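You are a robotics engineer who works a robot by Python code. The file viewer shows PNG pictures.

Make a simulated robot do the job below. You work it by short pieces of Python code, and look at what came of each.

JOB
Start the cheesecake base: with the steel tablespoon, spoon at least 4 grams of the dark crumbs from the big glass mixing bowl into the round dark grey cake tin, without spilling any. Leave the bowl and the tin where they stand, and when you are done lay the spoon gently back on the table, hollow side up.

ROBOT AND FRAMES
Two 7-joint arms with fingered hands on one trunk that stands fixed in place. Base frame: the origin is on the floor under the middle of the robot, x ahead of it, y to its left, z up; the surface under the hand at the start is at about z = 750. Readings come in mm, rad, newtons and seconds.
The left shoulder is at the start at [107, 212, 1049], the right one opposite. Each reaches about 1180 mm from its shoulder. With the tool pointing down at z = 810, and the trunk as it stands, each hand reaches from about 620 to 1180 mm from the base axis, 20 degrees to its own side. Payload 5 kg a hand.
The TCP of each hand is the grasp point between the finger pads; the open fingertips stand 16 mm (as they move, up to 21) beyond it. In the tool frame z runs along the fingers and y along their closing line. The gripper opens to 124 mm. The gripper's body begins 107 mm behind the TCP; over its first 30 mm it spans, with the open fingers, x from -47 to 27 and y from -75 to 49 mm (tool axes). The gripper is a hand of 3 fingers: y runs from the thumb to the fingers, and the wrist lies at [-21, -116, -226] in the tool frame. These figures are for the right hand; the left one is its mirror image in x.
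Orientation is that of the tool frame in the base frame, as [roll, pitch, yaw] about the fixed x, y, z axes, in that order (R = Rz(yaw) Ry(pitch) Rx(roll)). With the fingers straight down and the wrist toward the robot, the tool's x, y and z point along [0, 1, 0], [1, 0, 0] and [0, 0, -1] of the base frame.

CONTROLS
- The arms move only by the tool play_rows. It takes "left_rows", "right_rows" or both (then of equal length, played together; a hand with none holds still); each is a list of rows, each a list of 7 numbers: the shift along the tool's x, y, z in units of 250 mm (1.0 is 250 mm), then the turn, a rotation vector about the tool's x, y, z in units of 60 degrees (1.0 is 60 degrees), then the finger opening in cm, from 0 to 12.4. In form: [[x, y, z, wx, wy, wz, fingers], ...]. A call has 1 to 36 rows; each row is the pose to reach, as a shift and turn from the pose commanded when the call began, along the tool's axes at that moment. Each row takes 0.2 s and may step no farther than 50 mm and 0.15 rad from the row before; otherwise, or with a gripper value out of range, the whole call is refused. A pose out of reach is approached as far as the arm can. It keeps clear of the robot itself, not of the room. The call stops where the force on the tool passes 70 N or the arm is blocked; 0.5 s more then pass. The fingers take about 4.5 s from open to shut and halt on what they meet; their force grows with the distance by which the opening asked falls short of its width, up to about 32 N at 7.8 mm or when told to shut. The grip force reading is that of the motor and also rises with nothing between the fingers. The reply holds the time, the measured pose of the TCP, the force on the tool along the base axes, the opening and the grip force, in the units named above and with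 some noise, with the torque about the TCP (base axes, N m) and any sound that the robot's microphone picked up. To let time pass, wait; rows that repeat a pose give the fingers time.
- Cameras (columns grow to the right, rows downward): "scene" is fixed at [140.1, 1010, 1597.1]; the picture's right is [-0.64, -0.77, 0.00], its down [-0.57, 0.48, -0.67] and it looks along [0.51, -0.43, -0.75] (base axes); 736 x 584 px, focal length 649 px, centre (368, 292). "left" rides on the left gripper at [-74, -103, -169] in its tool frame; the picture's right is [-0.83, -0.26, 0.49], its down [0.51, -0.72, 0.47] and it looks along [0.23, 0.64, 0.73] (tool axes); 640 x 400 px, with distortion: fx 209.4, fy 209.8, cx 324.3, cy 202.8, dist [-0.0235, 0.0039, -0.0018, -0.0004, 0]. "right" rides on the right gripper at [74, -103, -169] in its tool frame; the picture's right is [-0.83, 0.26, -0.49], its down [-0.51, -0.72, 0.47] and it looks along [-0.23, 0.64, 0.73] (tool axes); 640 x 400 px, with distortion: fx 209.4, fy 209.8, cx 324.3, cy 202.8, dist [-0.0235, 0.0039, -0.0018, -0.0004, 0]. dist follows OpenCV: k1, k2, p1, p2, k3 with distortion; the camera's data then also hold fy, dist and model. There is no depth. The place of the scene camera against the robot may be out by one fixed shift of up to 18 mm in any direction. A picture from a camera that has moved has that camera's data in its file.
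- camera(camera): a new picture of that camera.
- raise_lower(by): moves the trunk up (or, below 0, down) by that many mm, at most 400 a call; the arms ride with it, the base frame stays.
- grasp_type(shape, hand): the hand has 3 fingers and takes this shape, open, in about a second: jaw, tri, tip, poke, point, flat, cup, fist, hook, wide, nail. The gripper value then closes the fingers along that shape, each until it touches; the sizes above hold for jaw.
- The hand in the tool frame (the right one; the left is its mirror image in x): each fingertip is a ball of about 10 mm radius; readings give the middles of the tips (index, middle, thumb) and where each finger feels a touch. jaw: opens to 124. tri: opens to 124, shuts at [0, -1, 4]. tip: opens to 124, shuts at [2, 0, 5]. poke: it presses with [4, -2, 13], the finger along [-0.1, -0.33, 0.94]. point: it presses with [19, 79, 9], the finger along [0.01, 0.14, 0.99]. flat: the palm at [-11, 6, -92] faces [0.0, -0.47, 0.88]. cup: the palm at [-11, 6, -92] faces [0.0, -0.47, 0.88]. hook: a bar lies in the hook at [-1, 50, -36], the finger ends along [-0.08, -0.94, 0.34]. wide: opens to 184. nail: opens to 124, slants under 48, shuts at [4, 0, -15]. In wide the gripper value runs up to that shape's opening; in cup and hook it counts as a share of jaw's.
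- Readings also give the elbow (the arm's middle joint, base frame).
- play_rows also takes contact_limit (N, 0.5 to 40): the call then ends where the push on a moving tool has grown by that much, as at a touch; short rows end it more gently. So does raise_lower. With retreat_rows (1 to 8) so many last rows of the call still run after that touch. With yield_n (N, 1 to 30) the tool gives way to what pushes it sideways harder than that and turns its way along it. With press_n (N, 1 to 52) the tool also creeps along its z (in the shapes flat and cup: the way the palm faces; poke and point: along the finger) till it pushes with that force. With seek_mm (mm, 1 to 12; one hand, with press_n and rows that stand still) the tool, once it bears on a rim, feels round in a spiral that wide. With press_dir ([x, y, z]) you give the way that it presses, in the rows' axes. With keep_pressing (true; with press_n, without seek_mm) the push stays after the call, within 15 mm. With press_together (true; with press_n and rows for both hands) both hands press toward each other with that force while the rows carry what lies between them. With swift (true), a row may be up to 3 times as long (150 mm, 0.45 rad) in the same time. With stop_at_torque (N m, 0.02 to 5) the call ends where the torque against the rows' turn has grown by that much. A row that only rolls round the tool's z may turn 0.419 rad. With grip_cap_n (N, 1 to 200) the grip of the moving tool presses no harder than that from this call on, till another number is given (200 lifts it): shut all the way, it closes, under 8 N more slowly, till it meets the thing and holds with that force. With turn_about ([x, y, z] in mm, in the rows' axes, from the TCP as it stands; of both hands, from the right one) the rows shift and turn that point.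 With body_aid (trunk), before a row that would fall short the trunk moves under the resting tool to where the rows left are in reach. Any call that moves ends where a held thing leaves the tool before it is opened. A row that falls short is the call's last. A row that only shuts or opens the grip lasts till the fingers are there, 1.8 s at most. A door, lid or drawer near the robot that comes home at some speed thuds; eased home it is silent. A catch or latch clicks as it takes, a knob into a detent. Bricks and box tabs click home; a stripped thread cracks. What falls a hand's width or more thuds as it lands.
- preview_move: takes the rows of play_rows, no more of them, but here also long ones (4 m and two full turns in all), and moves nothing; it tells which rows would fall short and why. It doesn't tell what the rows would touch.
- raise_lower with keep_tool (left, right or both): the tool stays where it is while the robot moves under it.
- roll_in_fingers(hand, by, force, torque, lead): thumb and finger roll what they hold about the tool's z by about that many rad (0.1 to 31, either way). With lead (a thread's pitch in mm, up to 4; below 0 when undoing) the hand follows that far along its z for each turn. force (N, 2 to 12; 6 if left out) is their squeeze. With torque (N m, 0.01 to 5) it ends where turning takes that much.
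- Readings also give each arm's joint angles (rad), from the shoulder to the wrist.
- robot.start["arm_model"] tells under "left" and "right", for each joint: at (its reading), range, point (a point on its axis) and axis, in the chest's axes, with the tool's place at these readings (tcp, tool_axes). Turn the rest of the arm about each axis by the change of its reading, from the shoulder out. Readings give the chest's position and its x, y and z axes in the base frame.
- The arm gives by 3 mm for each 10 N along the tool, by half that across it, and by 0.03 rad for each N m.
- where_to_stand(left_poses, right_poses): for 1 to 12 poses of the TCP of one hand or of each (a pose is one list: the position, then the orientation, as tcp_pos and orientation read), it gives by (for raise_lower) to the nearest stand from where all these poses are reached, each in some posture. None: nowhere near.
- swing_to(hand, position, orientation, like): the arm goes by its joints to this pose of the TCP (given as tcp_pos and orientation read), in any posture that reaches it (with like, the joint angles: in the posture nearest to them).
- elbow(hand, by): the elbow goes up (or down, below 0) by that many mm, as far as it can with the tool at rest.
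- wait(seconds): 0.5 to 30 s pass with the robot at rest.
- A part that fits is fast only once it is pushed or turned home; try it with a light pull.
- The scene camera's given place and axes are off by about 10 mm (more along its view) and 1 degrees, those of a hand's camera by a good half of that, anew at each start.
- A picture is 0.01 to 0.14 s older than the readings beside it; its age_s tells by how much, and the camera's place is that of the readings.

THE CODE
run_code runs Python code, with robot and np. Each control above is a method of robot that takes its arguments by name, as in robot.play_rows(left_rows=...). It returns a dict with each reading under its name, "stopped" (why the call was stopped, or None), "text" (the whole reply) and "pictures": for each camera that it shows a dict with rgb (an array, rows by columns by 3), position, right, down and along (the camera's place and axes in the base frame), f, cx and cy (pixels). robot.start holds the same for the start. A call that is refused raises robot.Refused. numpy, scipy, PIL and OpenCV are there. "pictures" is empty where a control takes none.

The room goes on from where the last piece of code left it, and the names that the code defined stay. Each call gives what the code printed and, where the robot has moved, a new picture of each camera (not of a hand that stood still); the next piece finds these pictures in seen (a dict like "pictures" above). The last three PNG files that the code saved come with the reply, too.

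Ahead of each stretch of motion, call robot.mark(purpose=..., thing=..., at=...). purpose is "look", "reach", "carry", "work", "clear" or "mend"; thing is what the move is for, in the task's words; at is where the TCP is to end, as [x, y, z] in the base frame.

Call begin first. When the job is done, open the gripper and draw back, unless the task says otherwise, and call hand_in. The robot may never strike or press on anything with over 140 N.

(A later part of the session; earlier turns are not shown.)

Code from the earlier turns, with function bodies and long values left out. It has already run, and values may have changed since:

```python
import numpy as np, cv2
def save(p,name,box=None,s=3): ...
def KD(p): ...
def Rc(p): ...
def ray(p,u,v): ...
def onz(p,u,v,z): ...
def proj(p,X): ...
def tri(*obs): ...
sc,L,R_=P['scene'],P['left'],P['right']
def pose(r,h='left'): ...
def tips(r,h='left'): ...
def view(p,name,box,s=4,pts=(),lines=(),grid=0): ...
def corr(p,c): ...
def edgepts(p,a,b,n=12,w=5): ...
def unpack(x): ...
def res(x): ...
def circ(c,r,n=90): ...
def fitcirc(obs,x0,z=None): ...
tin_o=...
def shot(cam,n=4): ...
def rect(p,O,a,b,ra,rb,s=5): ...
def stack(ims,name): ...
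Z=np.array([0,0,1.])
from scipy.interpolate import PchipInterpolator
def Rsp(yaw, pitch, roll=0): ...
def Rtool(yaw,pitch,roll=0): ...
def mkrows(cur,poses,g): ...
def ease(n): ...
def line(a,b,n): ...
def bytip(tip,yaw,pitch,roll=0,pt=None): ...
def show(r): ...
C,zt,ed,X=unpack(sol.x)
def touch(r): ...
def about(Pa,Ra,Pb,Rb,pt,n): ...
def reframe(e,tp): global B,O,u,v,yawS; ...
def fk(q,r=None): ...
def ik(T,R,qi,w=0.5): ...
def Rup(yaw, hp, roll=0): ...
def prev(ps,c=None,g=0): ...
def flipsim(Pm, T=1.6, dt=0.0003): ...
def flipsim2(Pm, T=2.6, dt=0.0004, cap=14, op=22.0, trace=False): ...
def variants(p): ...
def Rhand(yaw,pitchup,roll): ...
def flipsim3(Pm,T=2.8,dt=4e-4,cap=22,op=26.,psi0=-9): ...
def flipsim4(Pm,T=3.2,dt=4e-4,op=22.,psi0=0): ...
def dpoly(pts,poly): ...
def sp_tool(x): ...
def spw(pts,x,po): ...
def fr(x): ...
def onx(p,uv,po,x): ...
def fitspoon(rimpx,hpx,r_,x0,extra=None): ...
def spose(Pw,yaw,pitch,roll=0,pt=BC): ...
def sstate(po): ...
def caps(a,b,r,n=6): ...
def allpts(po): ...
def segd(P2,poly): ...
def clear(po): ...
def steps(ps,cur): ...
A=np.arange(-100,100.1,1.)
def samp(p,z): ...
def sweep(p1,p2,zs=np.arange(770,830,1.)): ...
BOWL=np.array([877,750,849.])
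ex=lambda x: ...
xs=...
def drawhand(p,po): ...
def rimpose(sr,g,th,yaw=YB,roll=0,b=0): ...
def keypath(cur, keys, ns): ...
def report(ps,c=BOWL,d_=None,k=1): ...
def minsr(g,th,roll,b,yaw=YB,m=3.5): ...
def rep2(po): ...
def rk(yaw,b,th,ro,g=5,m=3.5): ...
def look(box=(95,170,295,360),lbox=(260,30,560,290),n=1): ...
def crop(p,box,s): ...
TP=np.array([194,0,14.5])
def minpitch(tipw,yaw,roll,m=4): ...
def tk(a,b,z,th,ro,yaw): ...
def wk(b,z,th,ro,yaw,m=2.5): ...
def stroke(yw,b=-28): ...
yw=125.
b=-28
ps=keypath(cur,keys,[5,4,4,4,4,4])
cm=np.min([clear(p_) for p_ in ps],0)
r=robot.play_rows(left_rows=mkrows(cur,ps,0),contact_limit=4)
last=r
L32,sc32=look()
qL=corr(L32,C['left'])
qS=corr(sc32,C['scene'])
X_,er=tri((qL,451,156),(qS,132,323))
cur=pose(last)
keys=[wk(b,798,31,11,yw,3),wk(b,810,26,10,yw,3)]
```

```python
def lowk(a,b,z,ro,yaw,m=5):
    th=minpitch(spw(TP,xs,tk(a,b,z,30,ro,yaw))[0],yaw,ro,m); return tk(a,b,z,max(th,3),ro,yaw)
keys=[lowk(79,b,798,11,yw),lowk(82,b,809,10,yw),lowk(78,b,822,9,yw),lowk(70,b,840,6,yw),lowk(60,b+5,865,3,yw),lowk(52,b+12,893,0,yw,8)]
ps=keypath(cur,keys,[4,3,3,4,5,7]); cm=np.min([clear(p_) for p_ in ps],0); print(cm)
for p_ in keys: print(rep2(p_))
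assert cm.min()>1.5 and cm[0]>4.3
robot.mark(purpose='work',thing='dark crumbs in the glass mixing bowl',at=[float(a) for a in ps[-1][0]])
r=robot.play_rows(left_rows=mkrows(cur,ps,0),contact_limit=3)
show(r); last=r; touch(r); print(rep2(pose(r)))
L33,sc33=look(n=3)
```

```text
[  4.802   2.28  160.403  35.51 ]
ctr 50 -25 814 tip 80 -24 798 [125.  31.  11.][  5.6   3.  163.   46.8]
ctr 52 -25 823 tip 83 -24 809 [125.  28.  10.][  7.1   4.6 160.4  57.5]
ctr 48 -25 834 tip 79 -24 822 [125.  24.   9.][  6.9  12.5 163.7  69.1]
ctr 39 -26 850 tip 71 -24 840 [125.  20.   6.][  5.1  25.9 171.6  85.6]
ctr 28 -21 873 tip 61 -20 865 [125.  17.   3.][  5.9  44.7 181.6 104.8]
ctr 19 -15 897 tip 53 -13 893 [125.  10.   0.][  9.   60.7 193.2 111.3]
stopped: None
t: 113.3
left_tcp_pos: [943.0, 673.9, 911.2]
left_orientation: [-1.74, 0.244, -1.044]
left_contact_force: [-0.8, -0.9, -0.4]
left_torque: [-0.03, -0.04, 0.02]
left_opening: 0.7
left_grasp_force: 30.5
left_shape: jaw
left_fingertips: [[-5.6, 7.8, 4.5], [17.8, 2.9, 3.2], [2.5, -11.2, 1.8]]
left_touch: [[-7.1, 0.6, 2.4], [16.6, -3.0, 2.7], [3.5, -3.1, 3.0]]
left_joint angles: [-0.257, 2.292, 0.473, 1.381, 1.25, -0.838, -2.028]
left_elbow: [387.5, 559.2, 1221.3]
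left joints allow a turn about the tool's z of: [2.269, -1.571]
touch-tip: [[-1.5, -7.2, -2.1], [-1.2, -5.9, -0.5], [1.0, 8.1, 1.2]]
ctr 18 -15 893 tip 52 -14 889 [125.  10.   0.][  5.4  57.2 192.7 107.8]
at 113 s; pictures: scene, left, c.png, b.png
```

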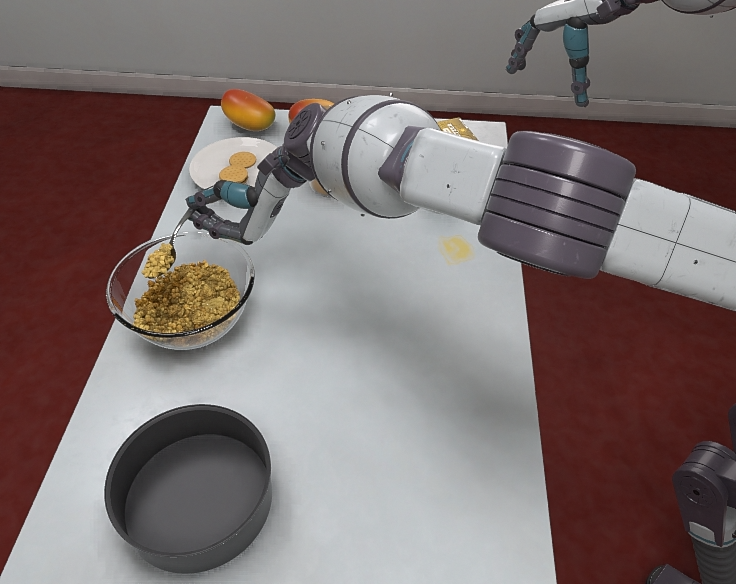

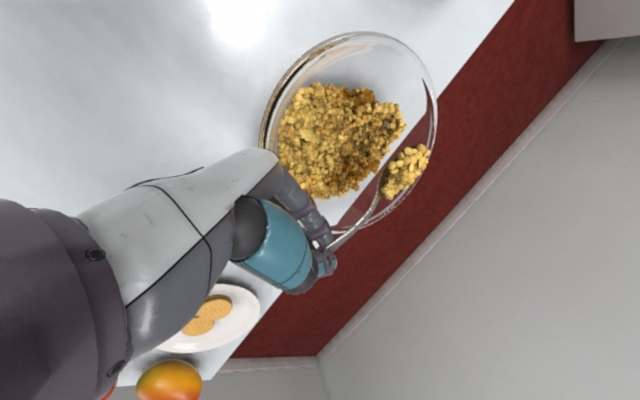

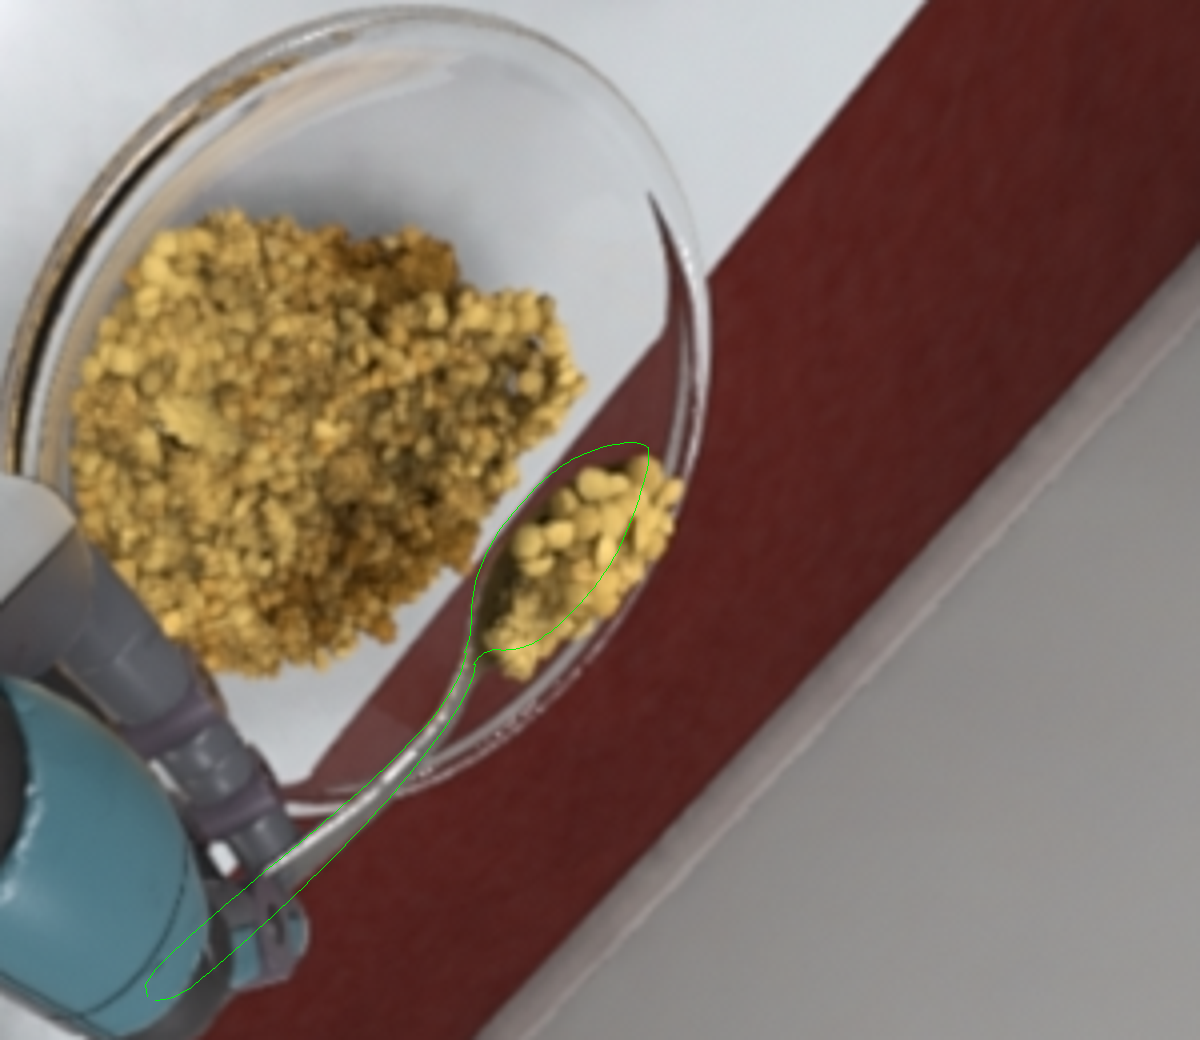

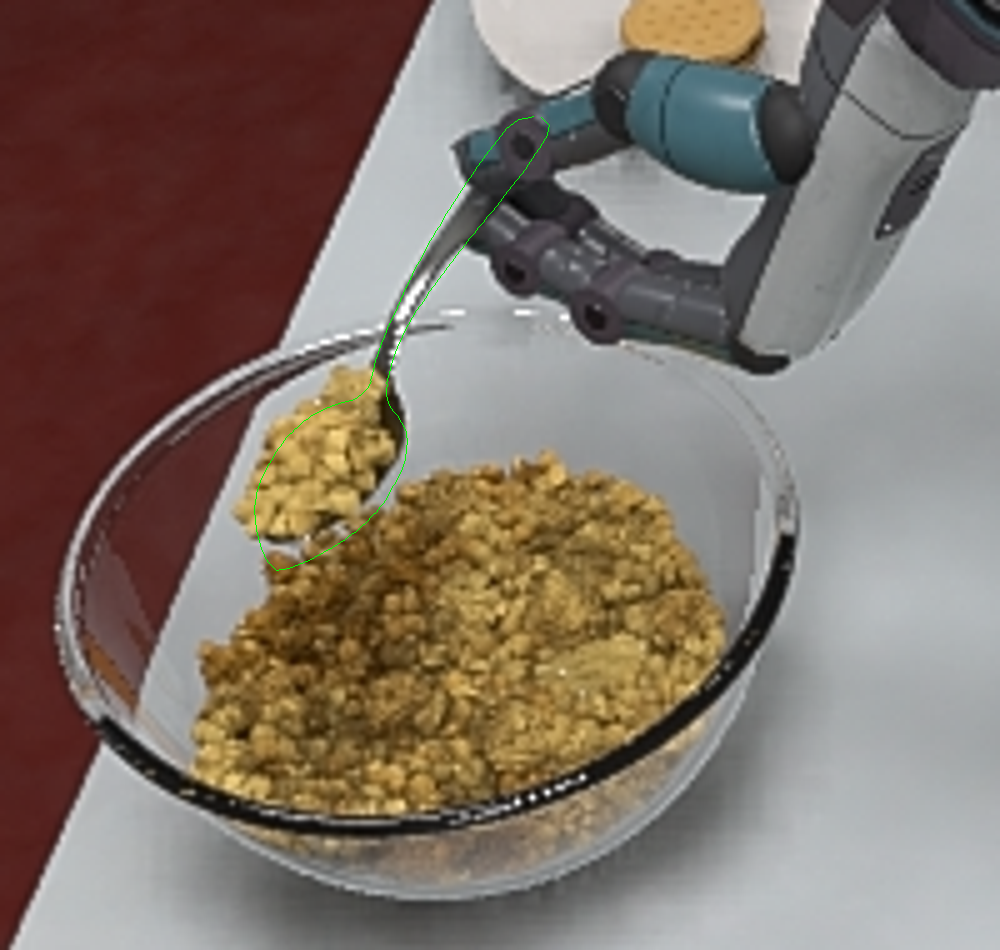

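```python
tf=fitcirc([(corr(sc,C['scene']),tin_o[0][1]),(corr(L,C['left']),tin_o[1][1])],[600,900,820,105])[0]; print(tf); TIN=tf[:3]
YT=132.; dT=Rsp(YT,0)[:,0]
def tink(a,z,th,ro=0): return spose(TIN*[1,1,0]+a*dT+z*Z,YT,th,ro)
def carry(cur,n=20):
    p0,e0=sstate(cur); p1,e1=sstate(tink(-30,885,5)); out=[]
    for k,a in enumerate(ease(n)):
        t=(k+1)/n; z=PchipInterpolator([0,.28,.68,1],[p0[2],918,918,p1[2]])(t) ; th=PchipInterpolator([0,.3,1],[e0[1],5,5])(t)
        if t<.28: s_=t/.28; z=p0[2]+(918-p0[2])*s_*s_*(3-2*s_)
        if t>.68: s_=(t-.68)/.32; z=918+(p1[2]-918)*s_*s_*(3-2*s_)
        out.append(spose([*(p0+(p1-p0)*a)[:2],z],e0[0]+(e1[0]-e0[0])*a,th,e0[2]*(1-a)))
    return out
cur=pose(last); ps=carry(cur); print(np.array([clear(p_) for p_ in ps]).round().T,steps(ps,cur))
dk=[tink(-33,850,11),tink(-37,818,30),tink(-37,803,52,5),tink(-33,800,66,8)]
pd=keypath(ps[-1],dk,[5,5,5,5]); print(np.array([clear(p_) for p_ in pd]).round().T,steps(pd,ps[-1])); tx=prev(ps[1::2]+pd); print(tx[:30])
assert tx.startswith('every') and np.min([clear(p_) for p_ in ps[2:]])>8
robot.mark(purpose='carry',thing='spoonful of dark crumbs',at=[float(a) for a in ps[-1][0]])
r=robot.play_rows(left_rows=mkrows(cur,ps,0))
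show(r); last=r; print(sstate(pose(r)))
L34,sc34=look(box=(95,300,335,580))
```

```text
[591.915 905.066 825.004 104.683]
[[  5.   9.  15.  22.  27.  28.  27.  26.  23.  20.  20.  27.  36.  43.  49.  55.  60.  63.  66.  66.]
 [ 57.  59.  62.  65.  66.  60.  55.  53.  56.  61.  71.  72.  69.  67.  63.  59.  57.  56.  56.  56.]
 [194. 190. 185. 177. 167. 153. 139. 125. 112. 102.  92.  87.  85.  84.  84.  73.  61.  52.  45.  42.]
 [107. 110. 114. 119. 122. 122. 122. 122. 122. 122. 122. 122. 122. 122. 118. 111. 104.  97.  91.  89.]] (np.float64(21.108239326143913), 0.020635547549869578)
[[ 66.  63.  61.  59.  58.  58.  58.  59.  62.  66.  70.  75.  81.  87.  93. 100. 107. 115. 120. 122.]
 [ 54.  52.  48.  46.  44.  44.  46.  49.  54.  60.  68.  77.  86.  95. 104. 112. 121. 130. 136. 138.]
 [ 40.  37.  32.  28.  25.  24.  25.  25.  25.  25.  26.  26.  27.  24.  21.  18.  16.  15.  13.  13.]
 [ 87.  82.  76.  71.  66.  65.  65.  65.  58.  52.  45.  39.  34.  29.  26.  24.  22.  20.  19.  19.]] (np.float64(8.293878530624195), 0.08530961294834385)
every row is in reach
left fin
stopped: None
t: 117.8
left_tcp_pos: [687.7, 790.4, 896.8]
left_orientation: [-1.743, 0.334, -0.914]
left_contact_force: [-0.1, -0.1, -1.4]
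left_torque: [-0.03, -0.03, 0.0]
left_opening: 0.9
left_grasp_force: 29.6
left_shape: jaw
left_fingertips: [[-6.5, 7.7, 4.2], [15.9, 3.4, 3.3], [1.0, -10.7, 2.2]]
left_touch: [[-7.8, 1.2, 3.3], [15.3, -3.3, 1.4], [2.4, -3.0, 3.2]]
left_joint angles: [0.651, 1.763, -0.182, 1.852, 0.867, -1.171, -2.093]
left_elbow: [145.8, 682.9, 1135.1]
left joints allow a turn about the tool's z of: [2.793, -1.571]
(array([612.01 , 881.579, 889.257]), array([132.205,   5.005,  -0.189]))
at 118 s; pictures: scene, left, c.png, b.png
```

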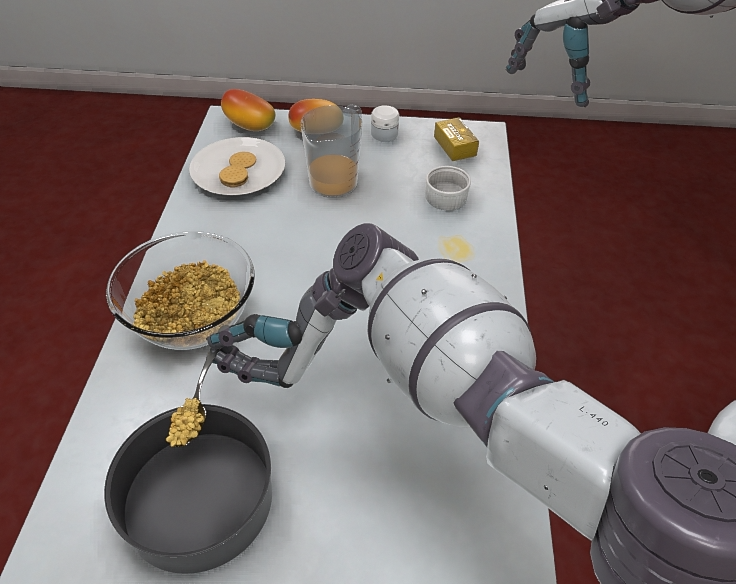

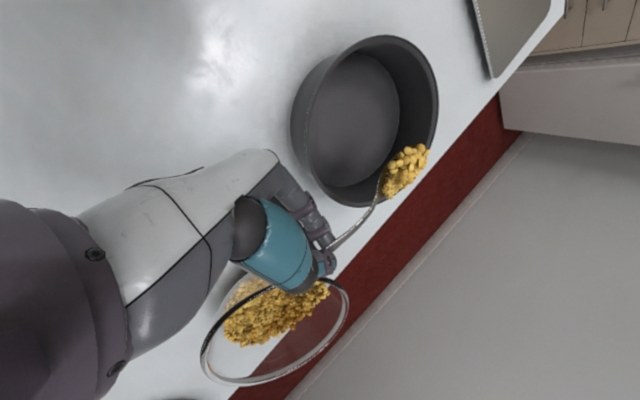

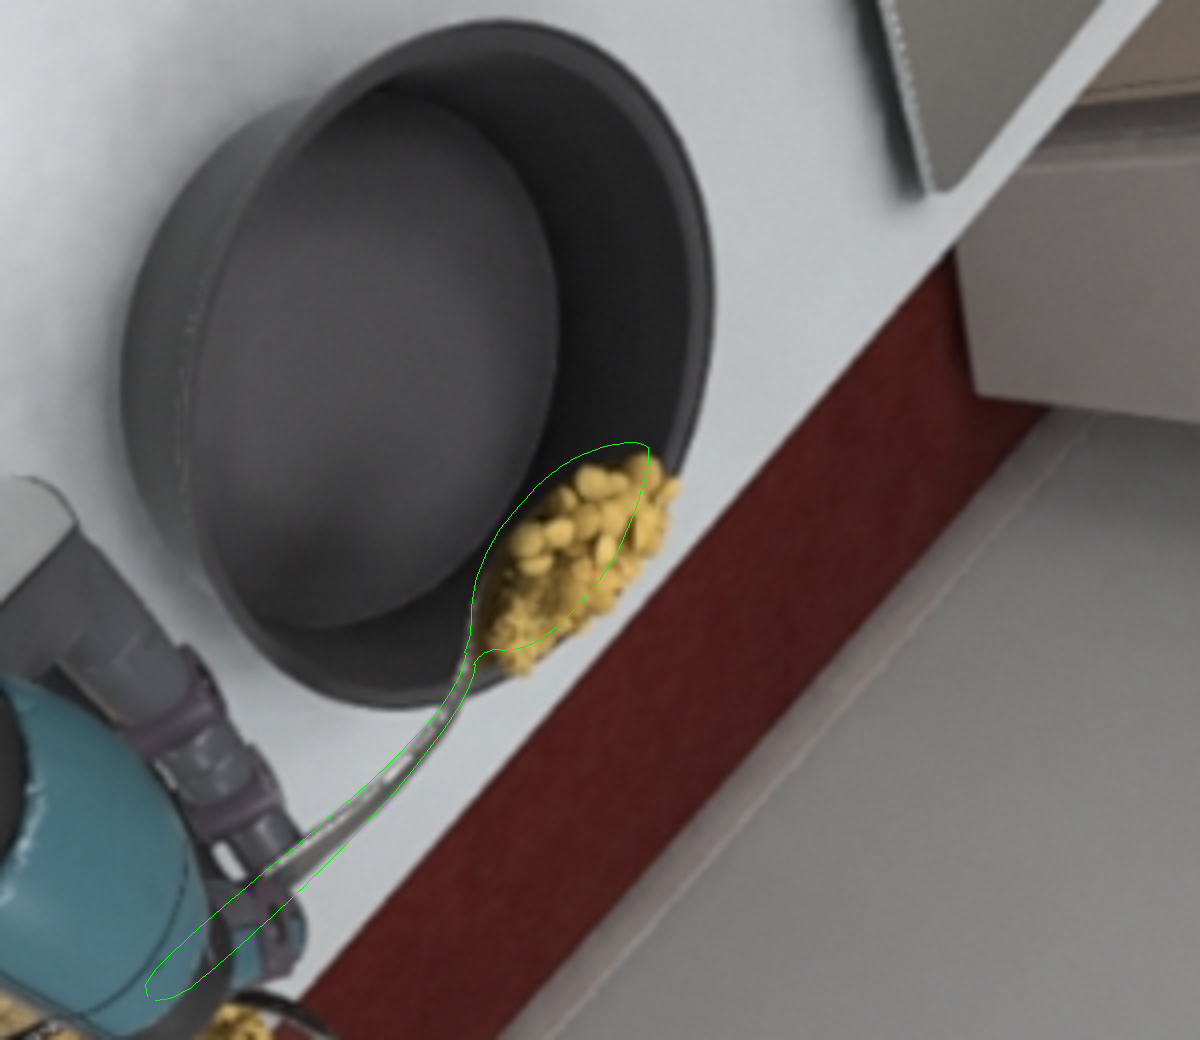

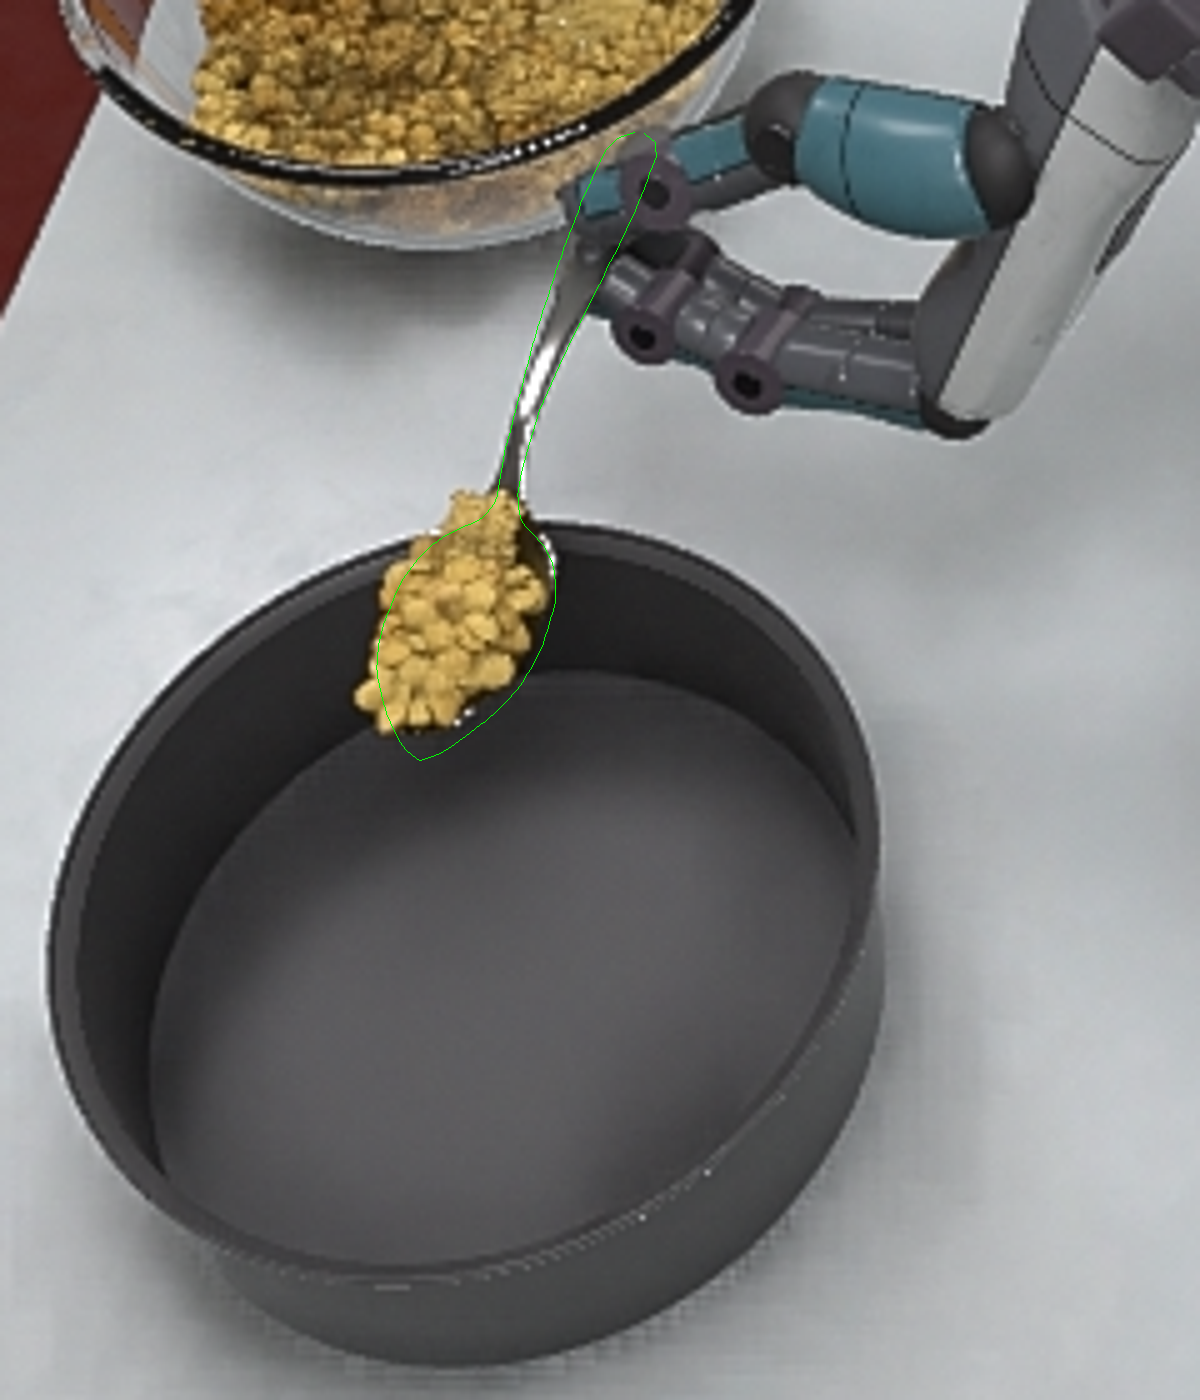

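```python
cur=pose(last)
pd=keypath(cur,dk,[5,5,5,5])
print(sstate(cur))
for p in pd[::3]+[pd[-1]]: print(np.round(clear(p),1))
print(prev(pd))
import inspect
from PIL import Image
r=robot.camera(camera='scene'); Image.fromarray(r['pictures']['scene']['rgb']).resize((1472,1168),Image.LANCZOS).save('s.png')
r=robot.camera(camera='left'); Image.fromarray(r['pictures']['left']['rgb']).resize((1280,800),Image.LANCZOS).save('l.png')
```

```text
(array([612.01 , 881.579, 889.257]), array([132.205,   5.005,  -0.189]))
[66.7 56.5 44.2 90.8]
[59.3 46.  28.4 71.3]
[58.  45.8 24.3 65. ]
[65.5 60.5 25.4 51.5]
[81.2 86.2 27.3 33.8]
[100.  112.2  18.4  23.9]
[119.8 135.6  13.4  18.9]
[121.9 137.9  13.   18.5]
every row is in reach
left fingertips at the last pose, as now bent (base frame): [[645.0, 840.0, 897.0], [652.0, 828.0, 914.0], [642.0, 846.0, 915.0]]
at 118 s; pictures: scene, s.png, l.png
```

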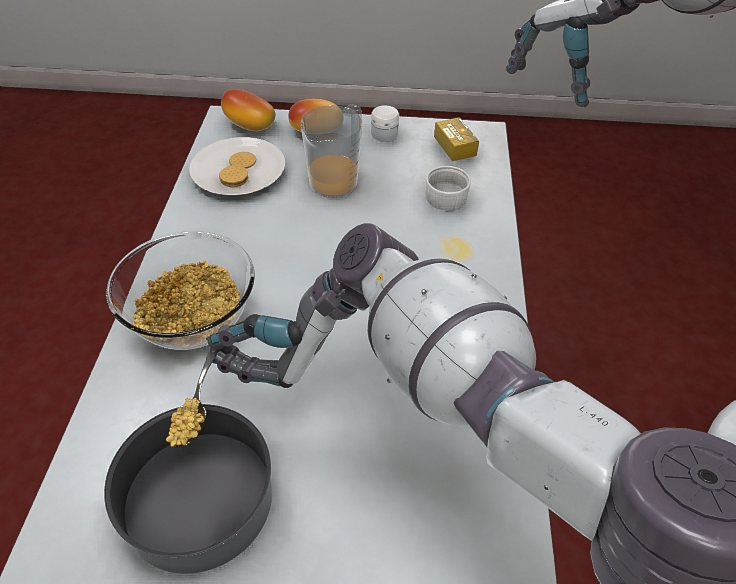

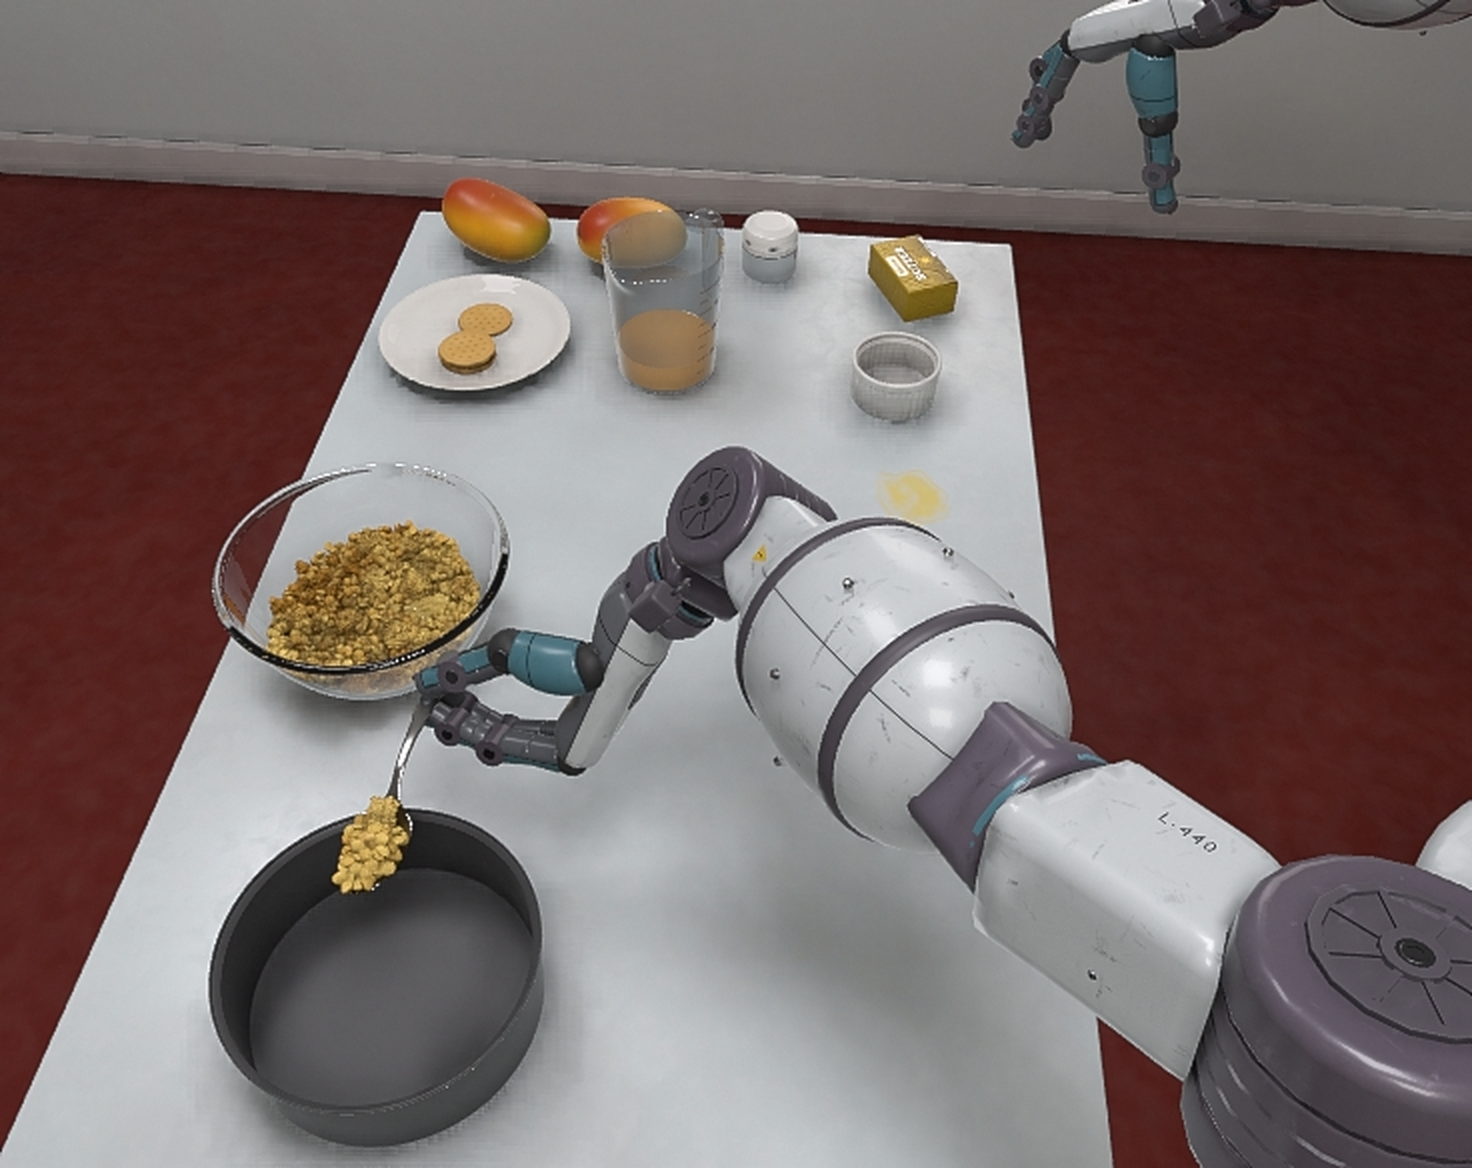

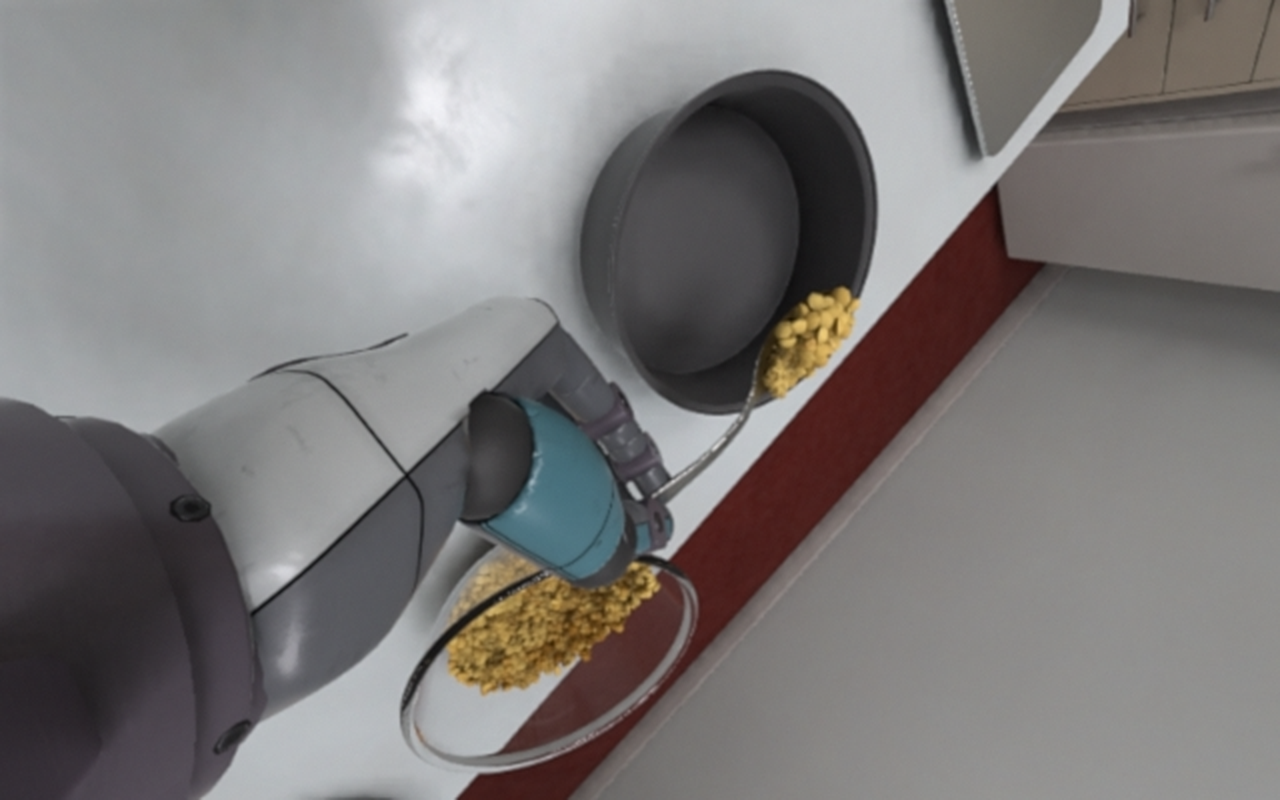

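```python
robot.mark(purpose='work',thing='tip the crumbs from the tablespoon into the cake tin',at=[float(v) for v in pd[-1][0]])
last=robot.play_rows(left_rows=mkrows(cur,pd,0))
show(last); print(last['text'])
Lx,sx=look(box=(85,330,305,584))
```

```text
stopped: None
t: 122.1
left_tcp_pos: [642.8, 839.8, 906.8]
left_orientation: [-1.724, -0.731, -1.024]
left_contact_force: [-0.2, -0.5, -1.1]
left_torque: [0.0, -0.01, -0.06]
left_opening: 0.9
left_grasp_force: 29.8
left_shape: jaw
left_fingertips: [[-6.5, 7.7, 4.2], [15.9, 3.4, 3.3], [1.0, -10.7, 2.2]]
left_touch: [[-7.7, 1.4, 3.3], [15.0, -2.8, 2.8], [3.0, -2.7, 2.6]]
left_joint angles: [1.693, 1.897, -1.255, 1.667, 2.302, -0.429, -2.92]
left_elbow: [11.1, 673.9, 1117.8]
left joints allow a turn about the tool's z of: [4.363, -0.524]
t: 122.1
left_tcp_pos: [642.8, 839.8, 906.8]
left_orientation: [-1.724, -0.731, -1.024]
left_contact_force: [-0.2, -0.5, -1.1]
left_torque: [0.0, -0.01, -0.06]
left_opening: 0.9
left_grasp_force: 29.8
left_shape: jaw
left_fingertips: [[-6.5, 7.7, 4.2], [15.9, 3.4, 3.3], [1.0, -10.7, 2.2]]
left_touch: [[-7.7, 1.4, 3.3], [15.0, -2.8, 2.8], [3.0, -2.7, 2.6]]
left_joint angles: [1.693, 1.897, -1.255, 1.667, 2.302, -0.429, -2.92]
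left_elbow: [11.1, 673.9, 1117.8]
right_tcp_pos: [720.2, 94.5, 1030.1]
right_orientation: [3.142, -0.001, 1.574]
right_contact_force: [-0.6, -0.4, -0.5]
right_torque: [0.02, 0.01, -0.02]
right_opening: 123.7
right_grasp_force: 0.2
right_shape: jaw
right_fingertips: [[9.2, 71.2, 4.0], [-16.7, 71.1, 5.2], [-0.1, -72.3, 2.2]]
right_joint angles: [2.414, 0.37, -1.323, 1.859, -1.974, 1.749, -1.745]
right_elbow: [558.2, -349.6, 1137.3]
left joints allow a turn about the tool's z of: [4.363, -0.524]
trunk travel left (down, up): [-237.0, 327.0]
chest position: [91.5, 0.6, 1059.3]
chest axes: [[0.7874, -0.0001, -0.6165], [0.0, 1.0, -0.0002], [0.6165, 0.0002, 0.7874]]
at 122 s; pictures: scene, left, c.png, b.png
```

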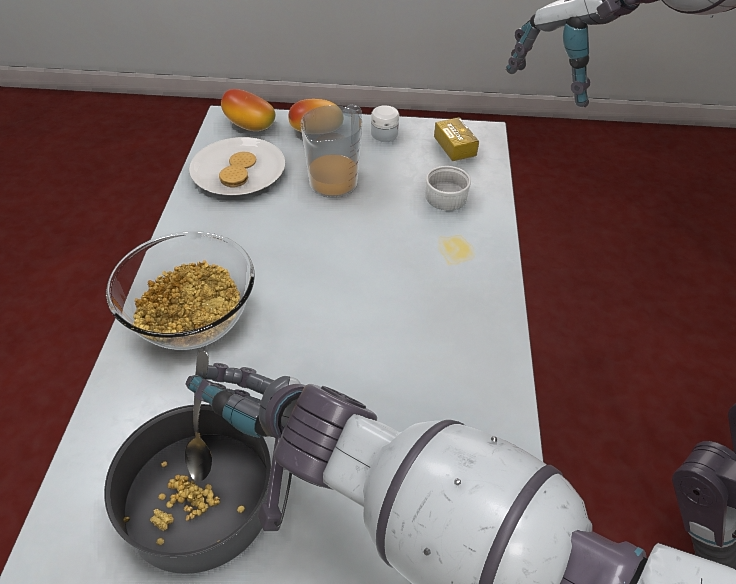

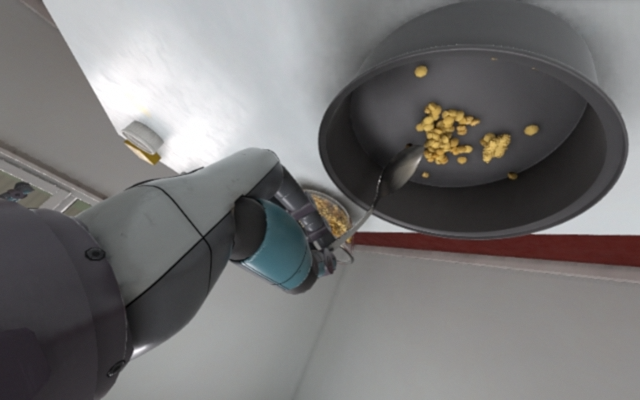

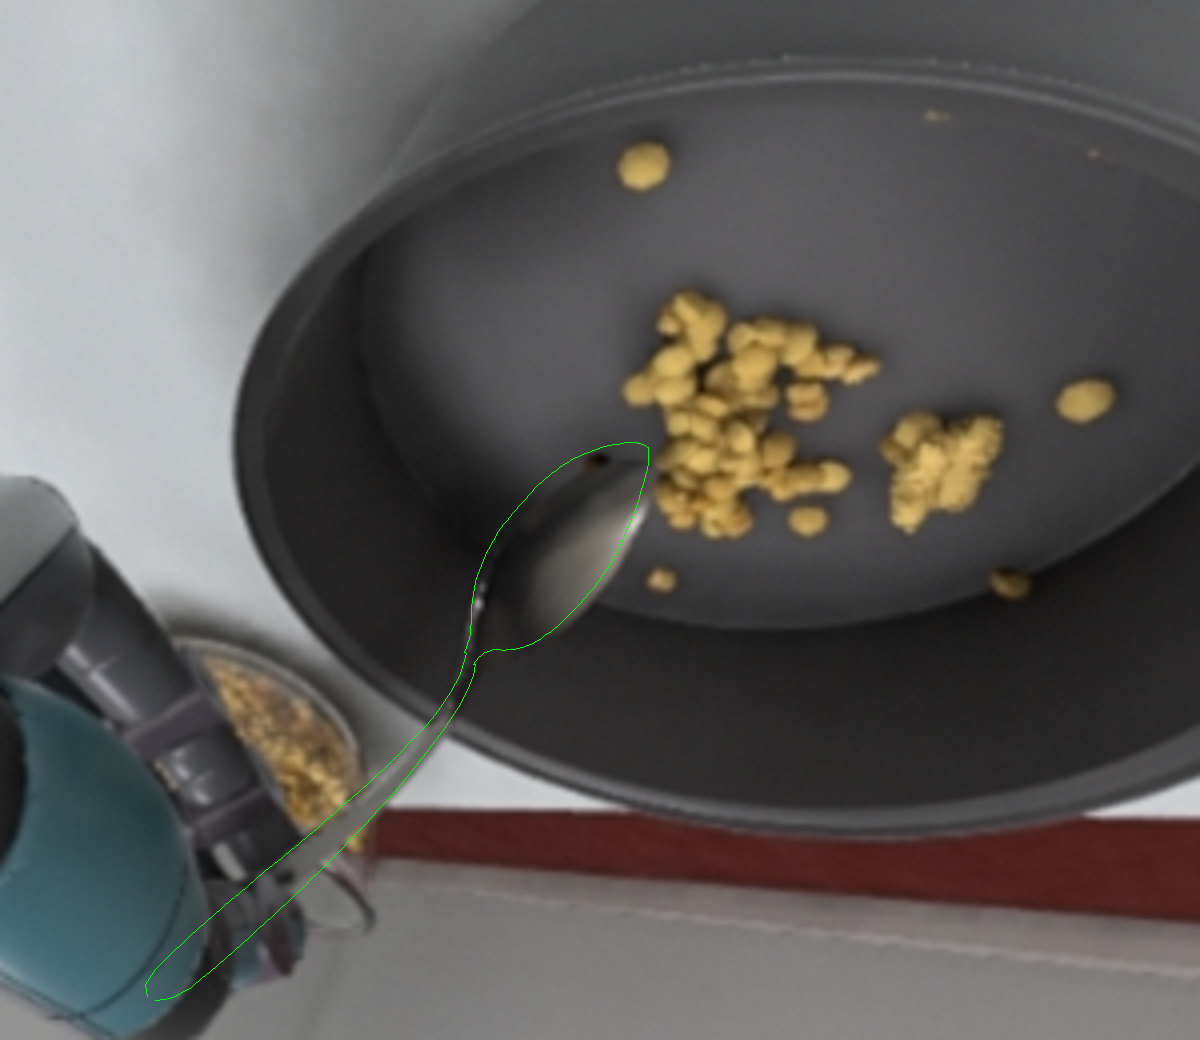

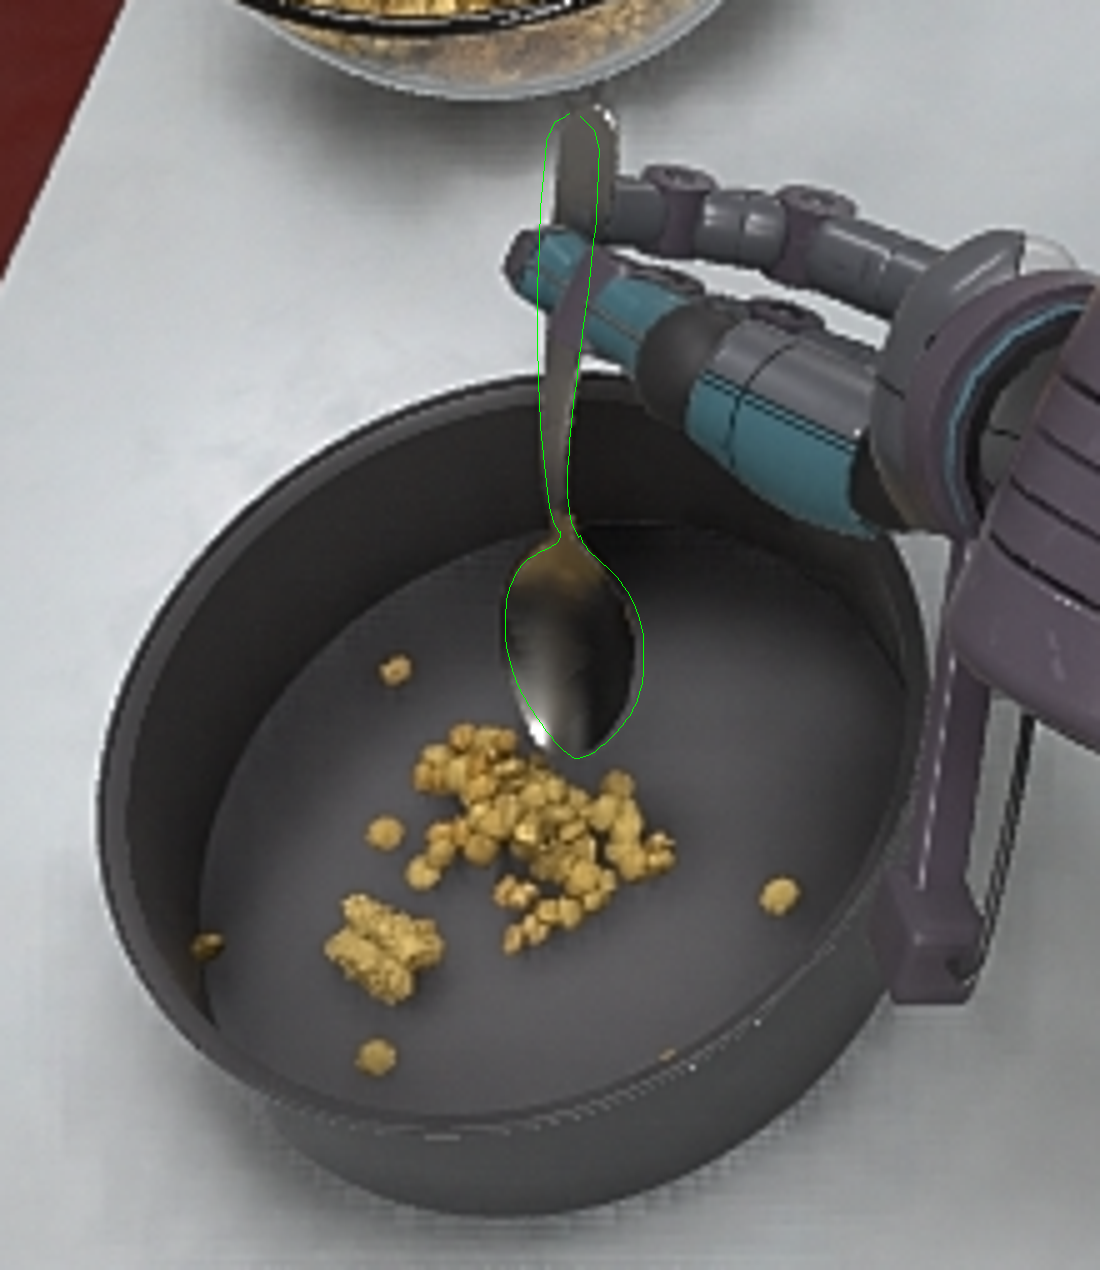

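```python
sx=shot('scene',6); qS=corr(sx,C['scene'])
rgb=sx['rgb'].astype(int); m=(rgb[...,0]-rgb[...,2]>40); m[:440]=False; m[:,:115]=False; m[:,265:]=False; m[570:]=False
P0=onz(qS,(190,500),758); P1=onz(qS,(191,500),758); P2=onz(qS,(190,501),758)
A=np.linalg.norm(np.cross(np.ravel(P1)-np.ravel(P0),np.ravel(P2)-np.ravel(P0))); print(m.sum(),A,m.sum()*A)
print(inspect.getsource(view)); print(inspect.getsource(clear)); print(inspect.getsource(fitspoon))
yw=125.
d_=Rsp(yw,0)[:,0]; l_=np.array([-d_[1],d_[0],0])
ln=[proj(qS,np.array([BOWL*[1,1,0]+a*d_+b*l_+785*Z for a in np.linspace(-60,70,14)])) for b in (-28,0)]
view(sx,'a.png',(95,220,275,360),6)
view(sx,'b.png',(95,220,275,360),6,lines=ln)
```

```text
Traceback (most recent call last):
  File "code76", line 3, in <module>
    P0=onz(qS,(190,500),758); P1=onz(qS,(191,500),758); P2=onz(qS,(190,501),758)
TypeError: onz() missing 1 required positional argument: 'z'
at 122 s; pictures: none, as the robot has not moved
```

```python
P0=onz(qS,190,500,758); P1=onz(qS,191,500,758); P2=onz(qS,190,501,758)
A=np.linalg.norm(np.cross(np.ravel(P1)-np.ravel(P0),np.ravel(P2)-np.ravel(P0))); print(m.sum(),A,m.sum()*A)
yw=125.
d_=Rsp(yw,0)[:,0]; l_=np.array([-d_[1],d_[0],0])
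ln=[proj(qS,np.array([BOWL*[1,1,0]+a*d_+b*l_+785*Z for a in np.linspace(-60,70,14)])) for b in (-28,0)]
view(sx,'a.png',(95,220,275,360),6)
view(sx,'b.png',(95,220,275,360),6,lines=ln)
```

```text
1666 1.91403895133995 3188.7888929323567
at 122 s; pictures: a.png, b.png
```

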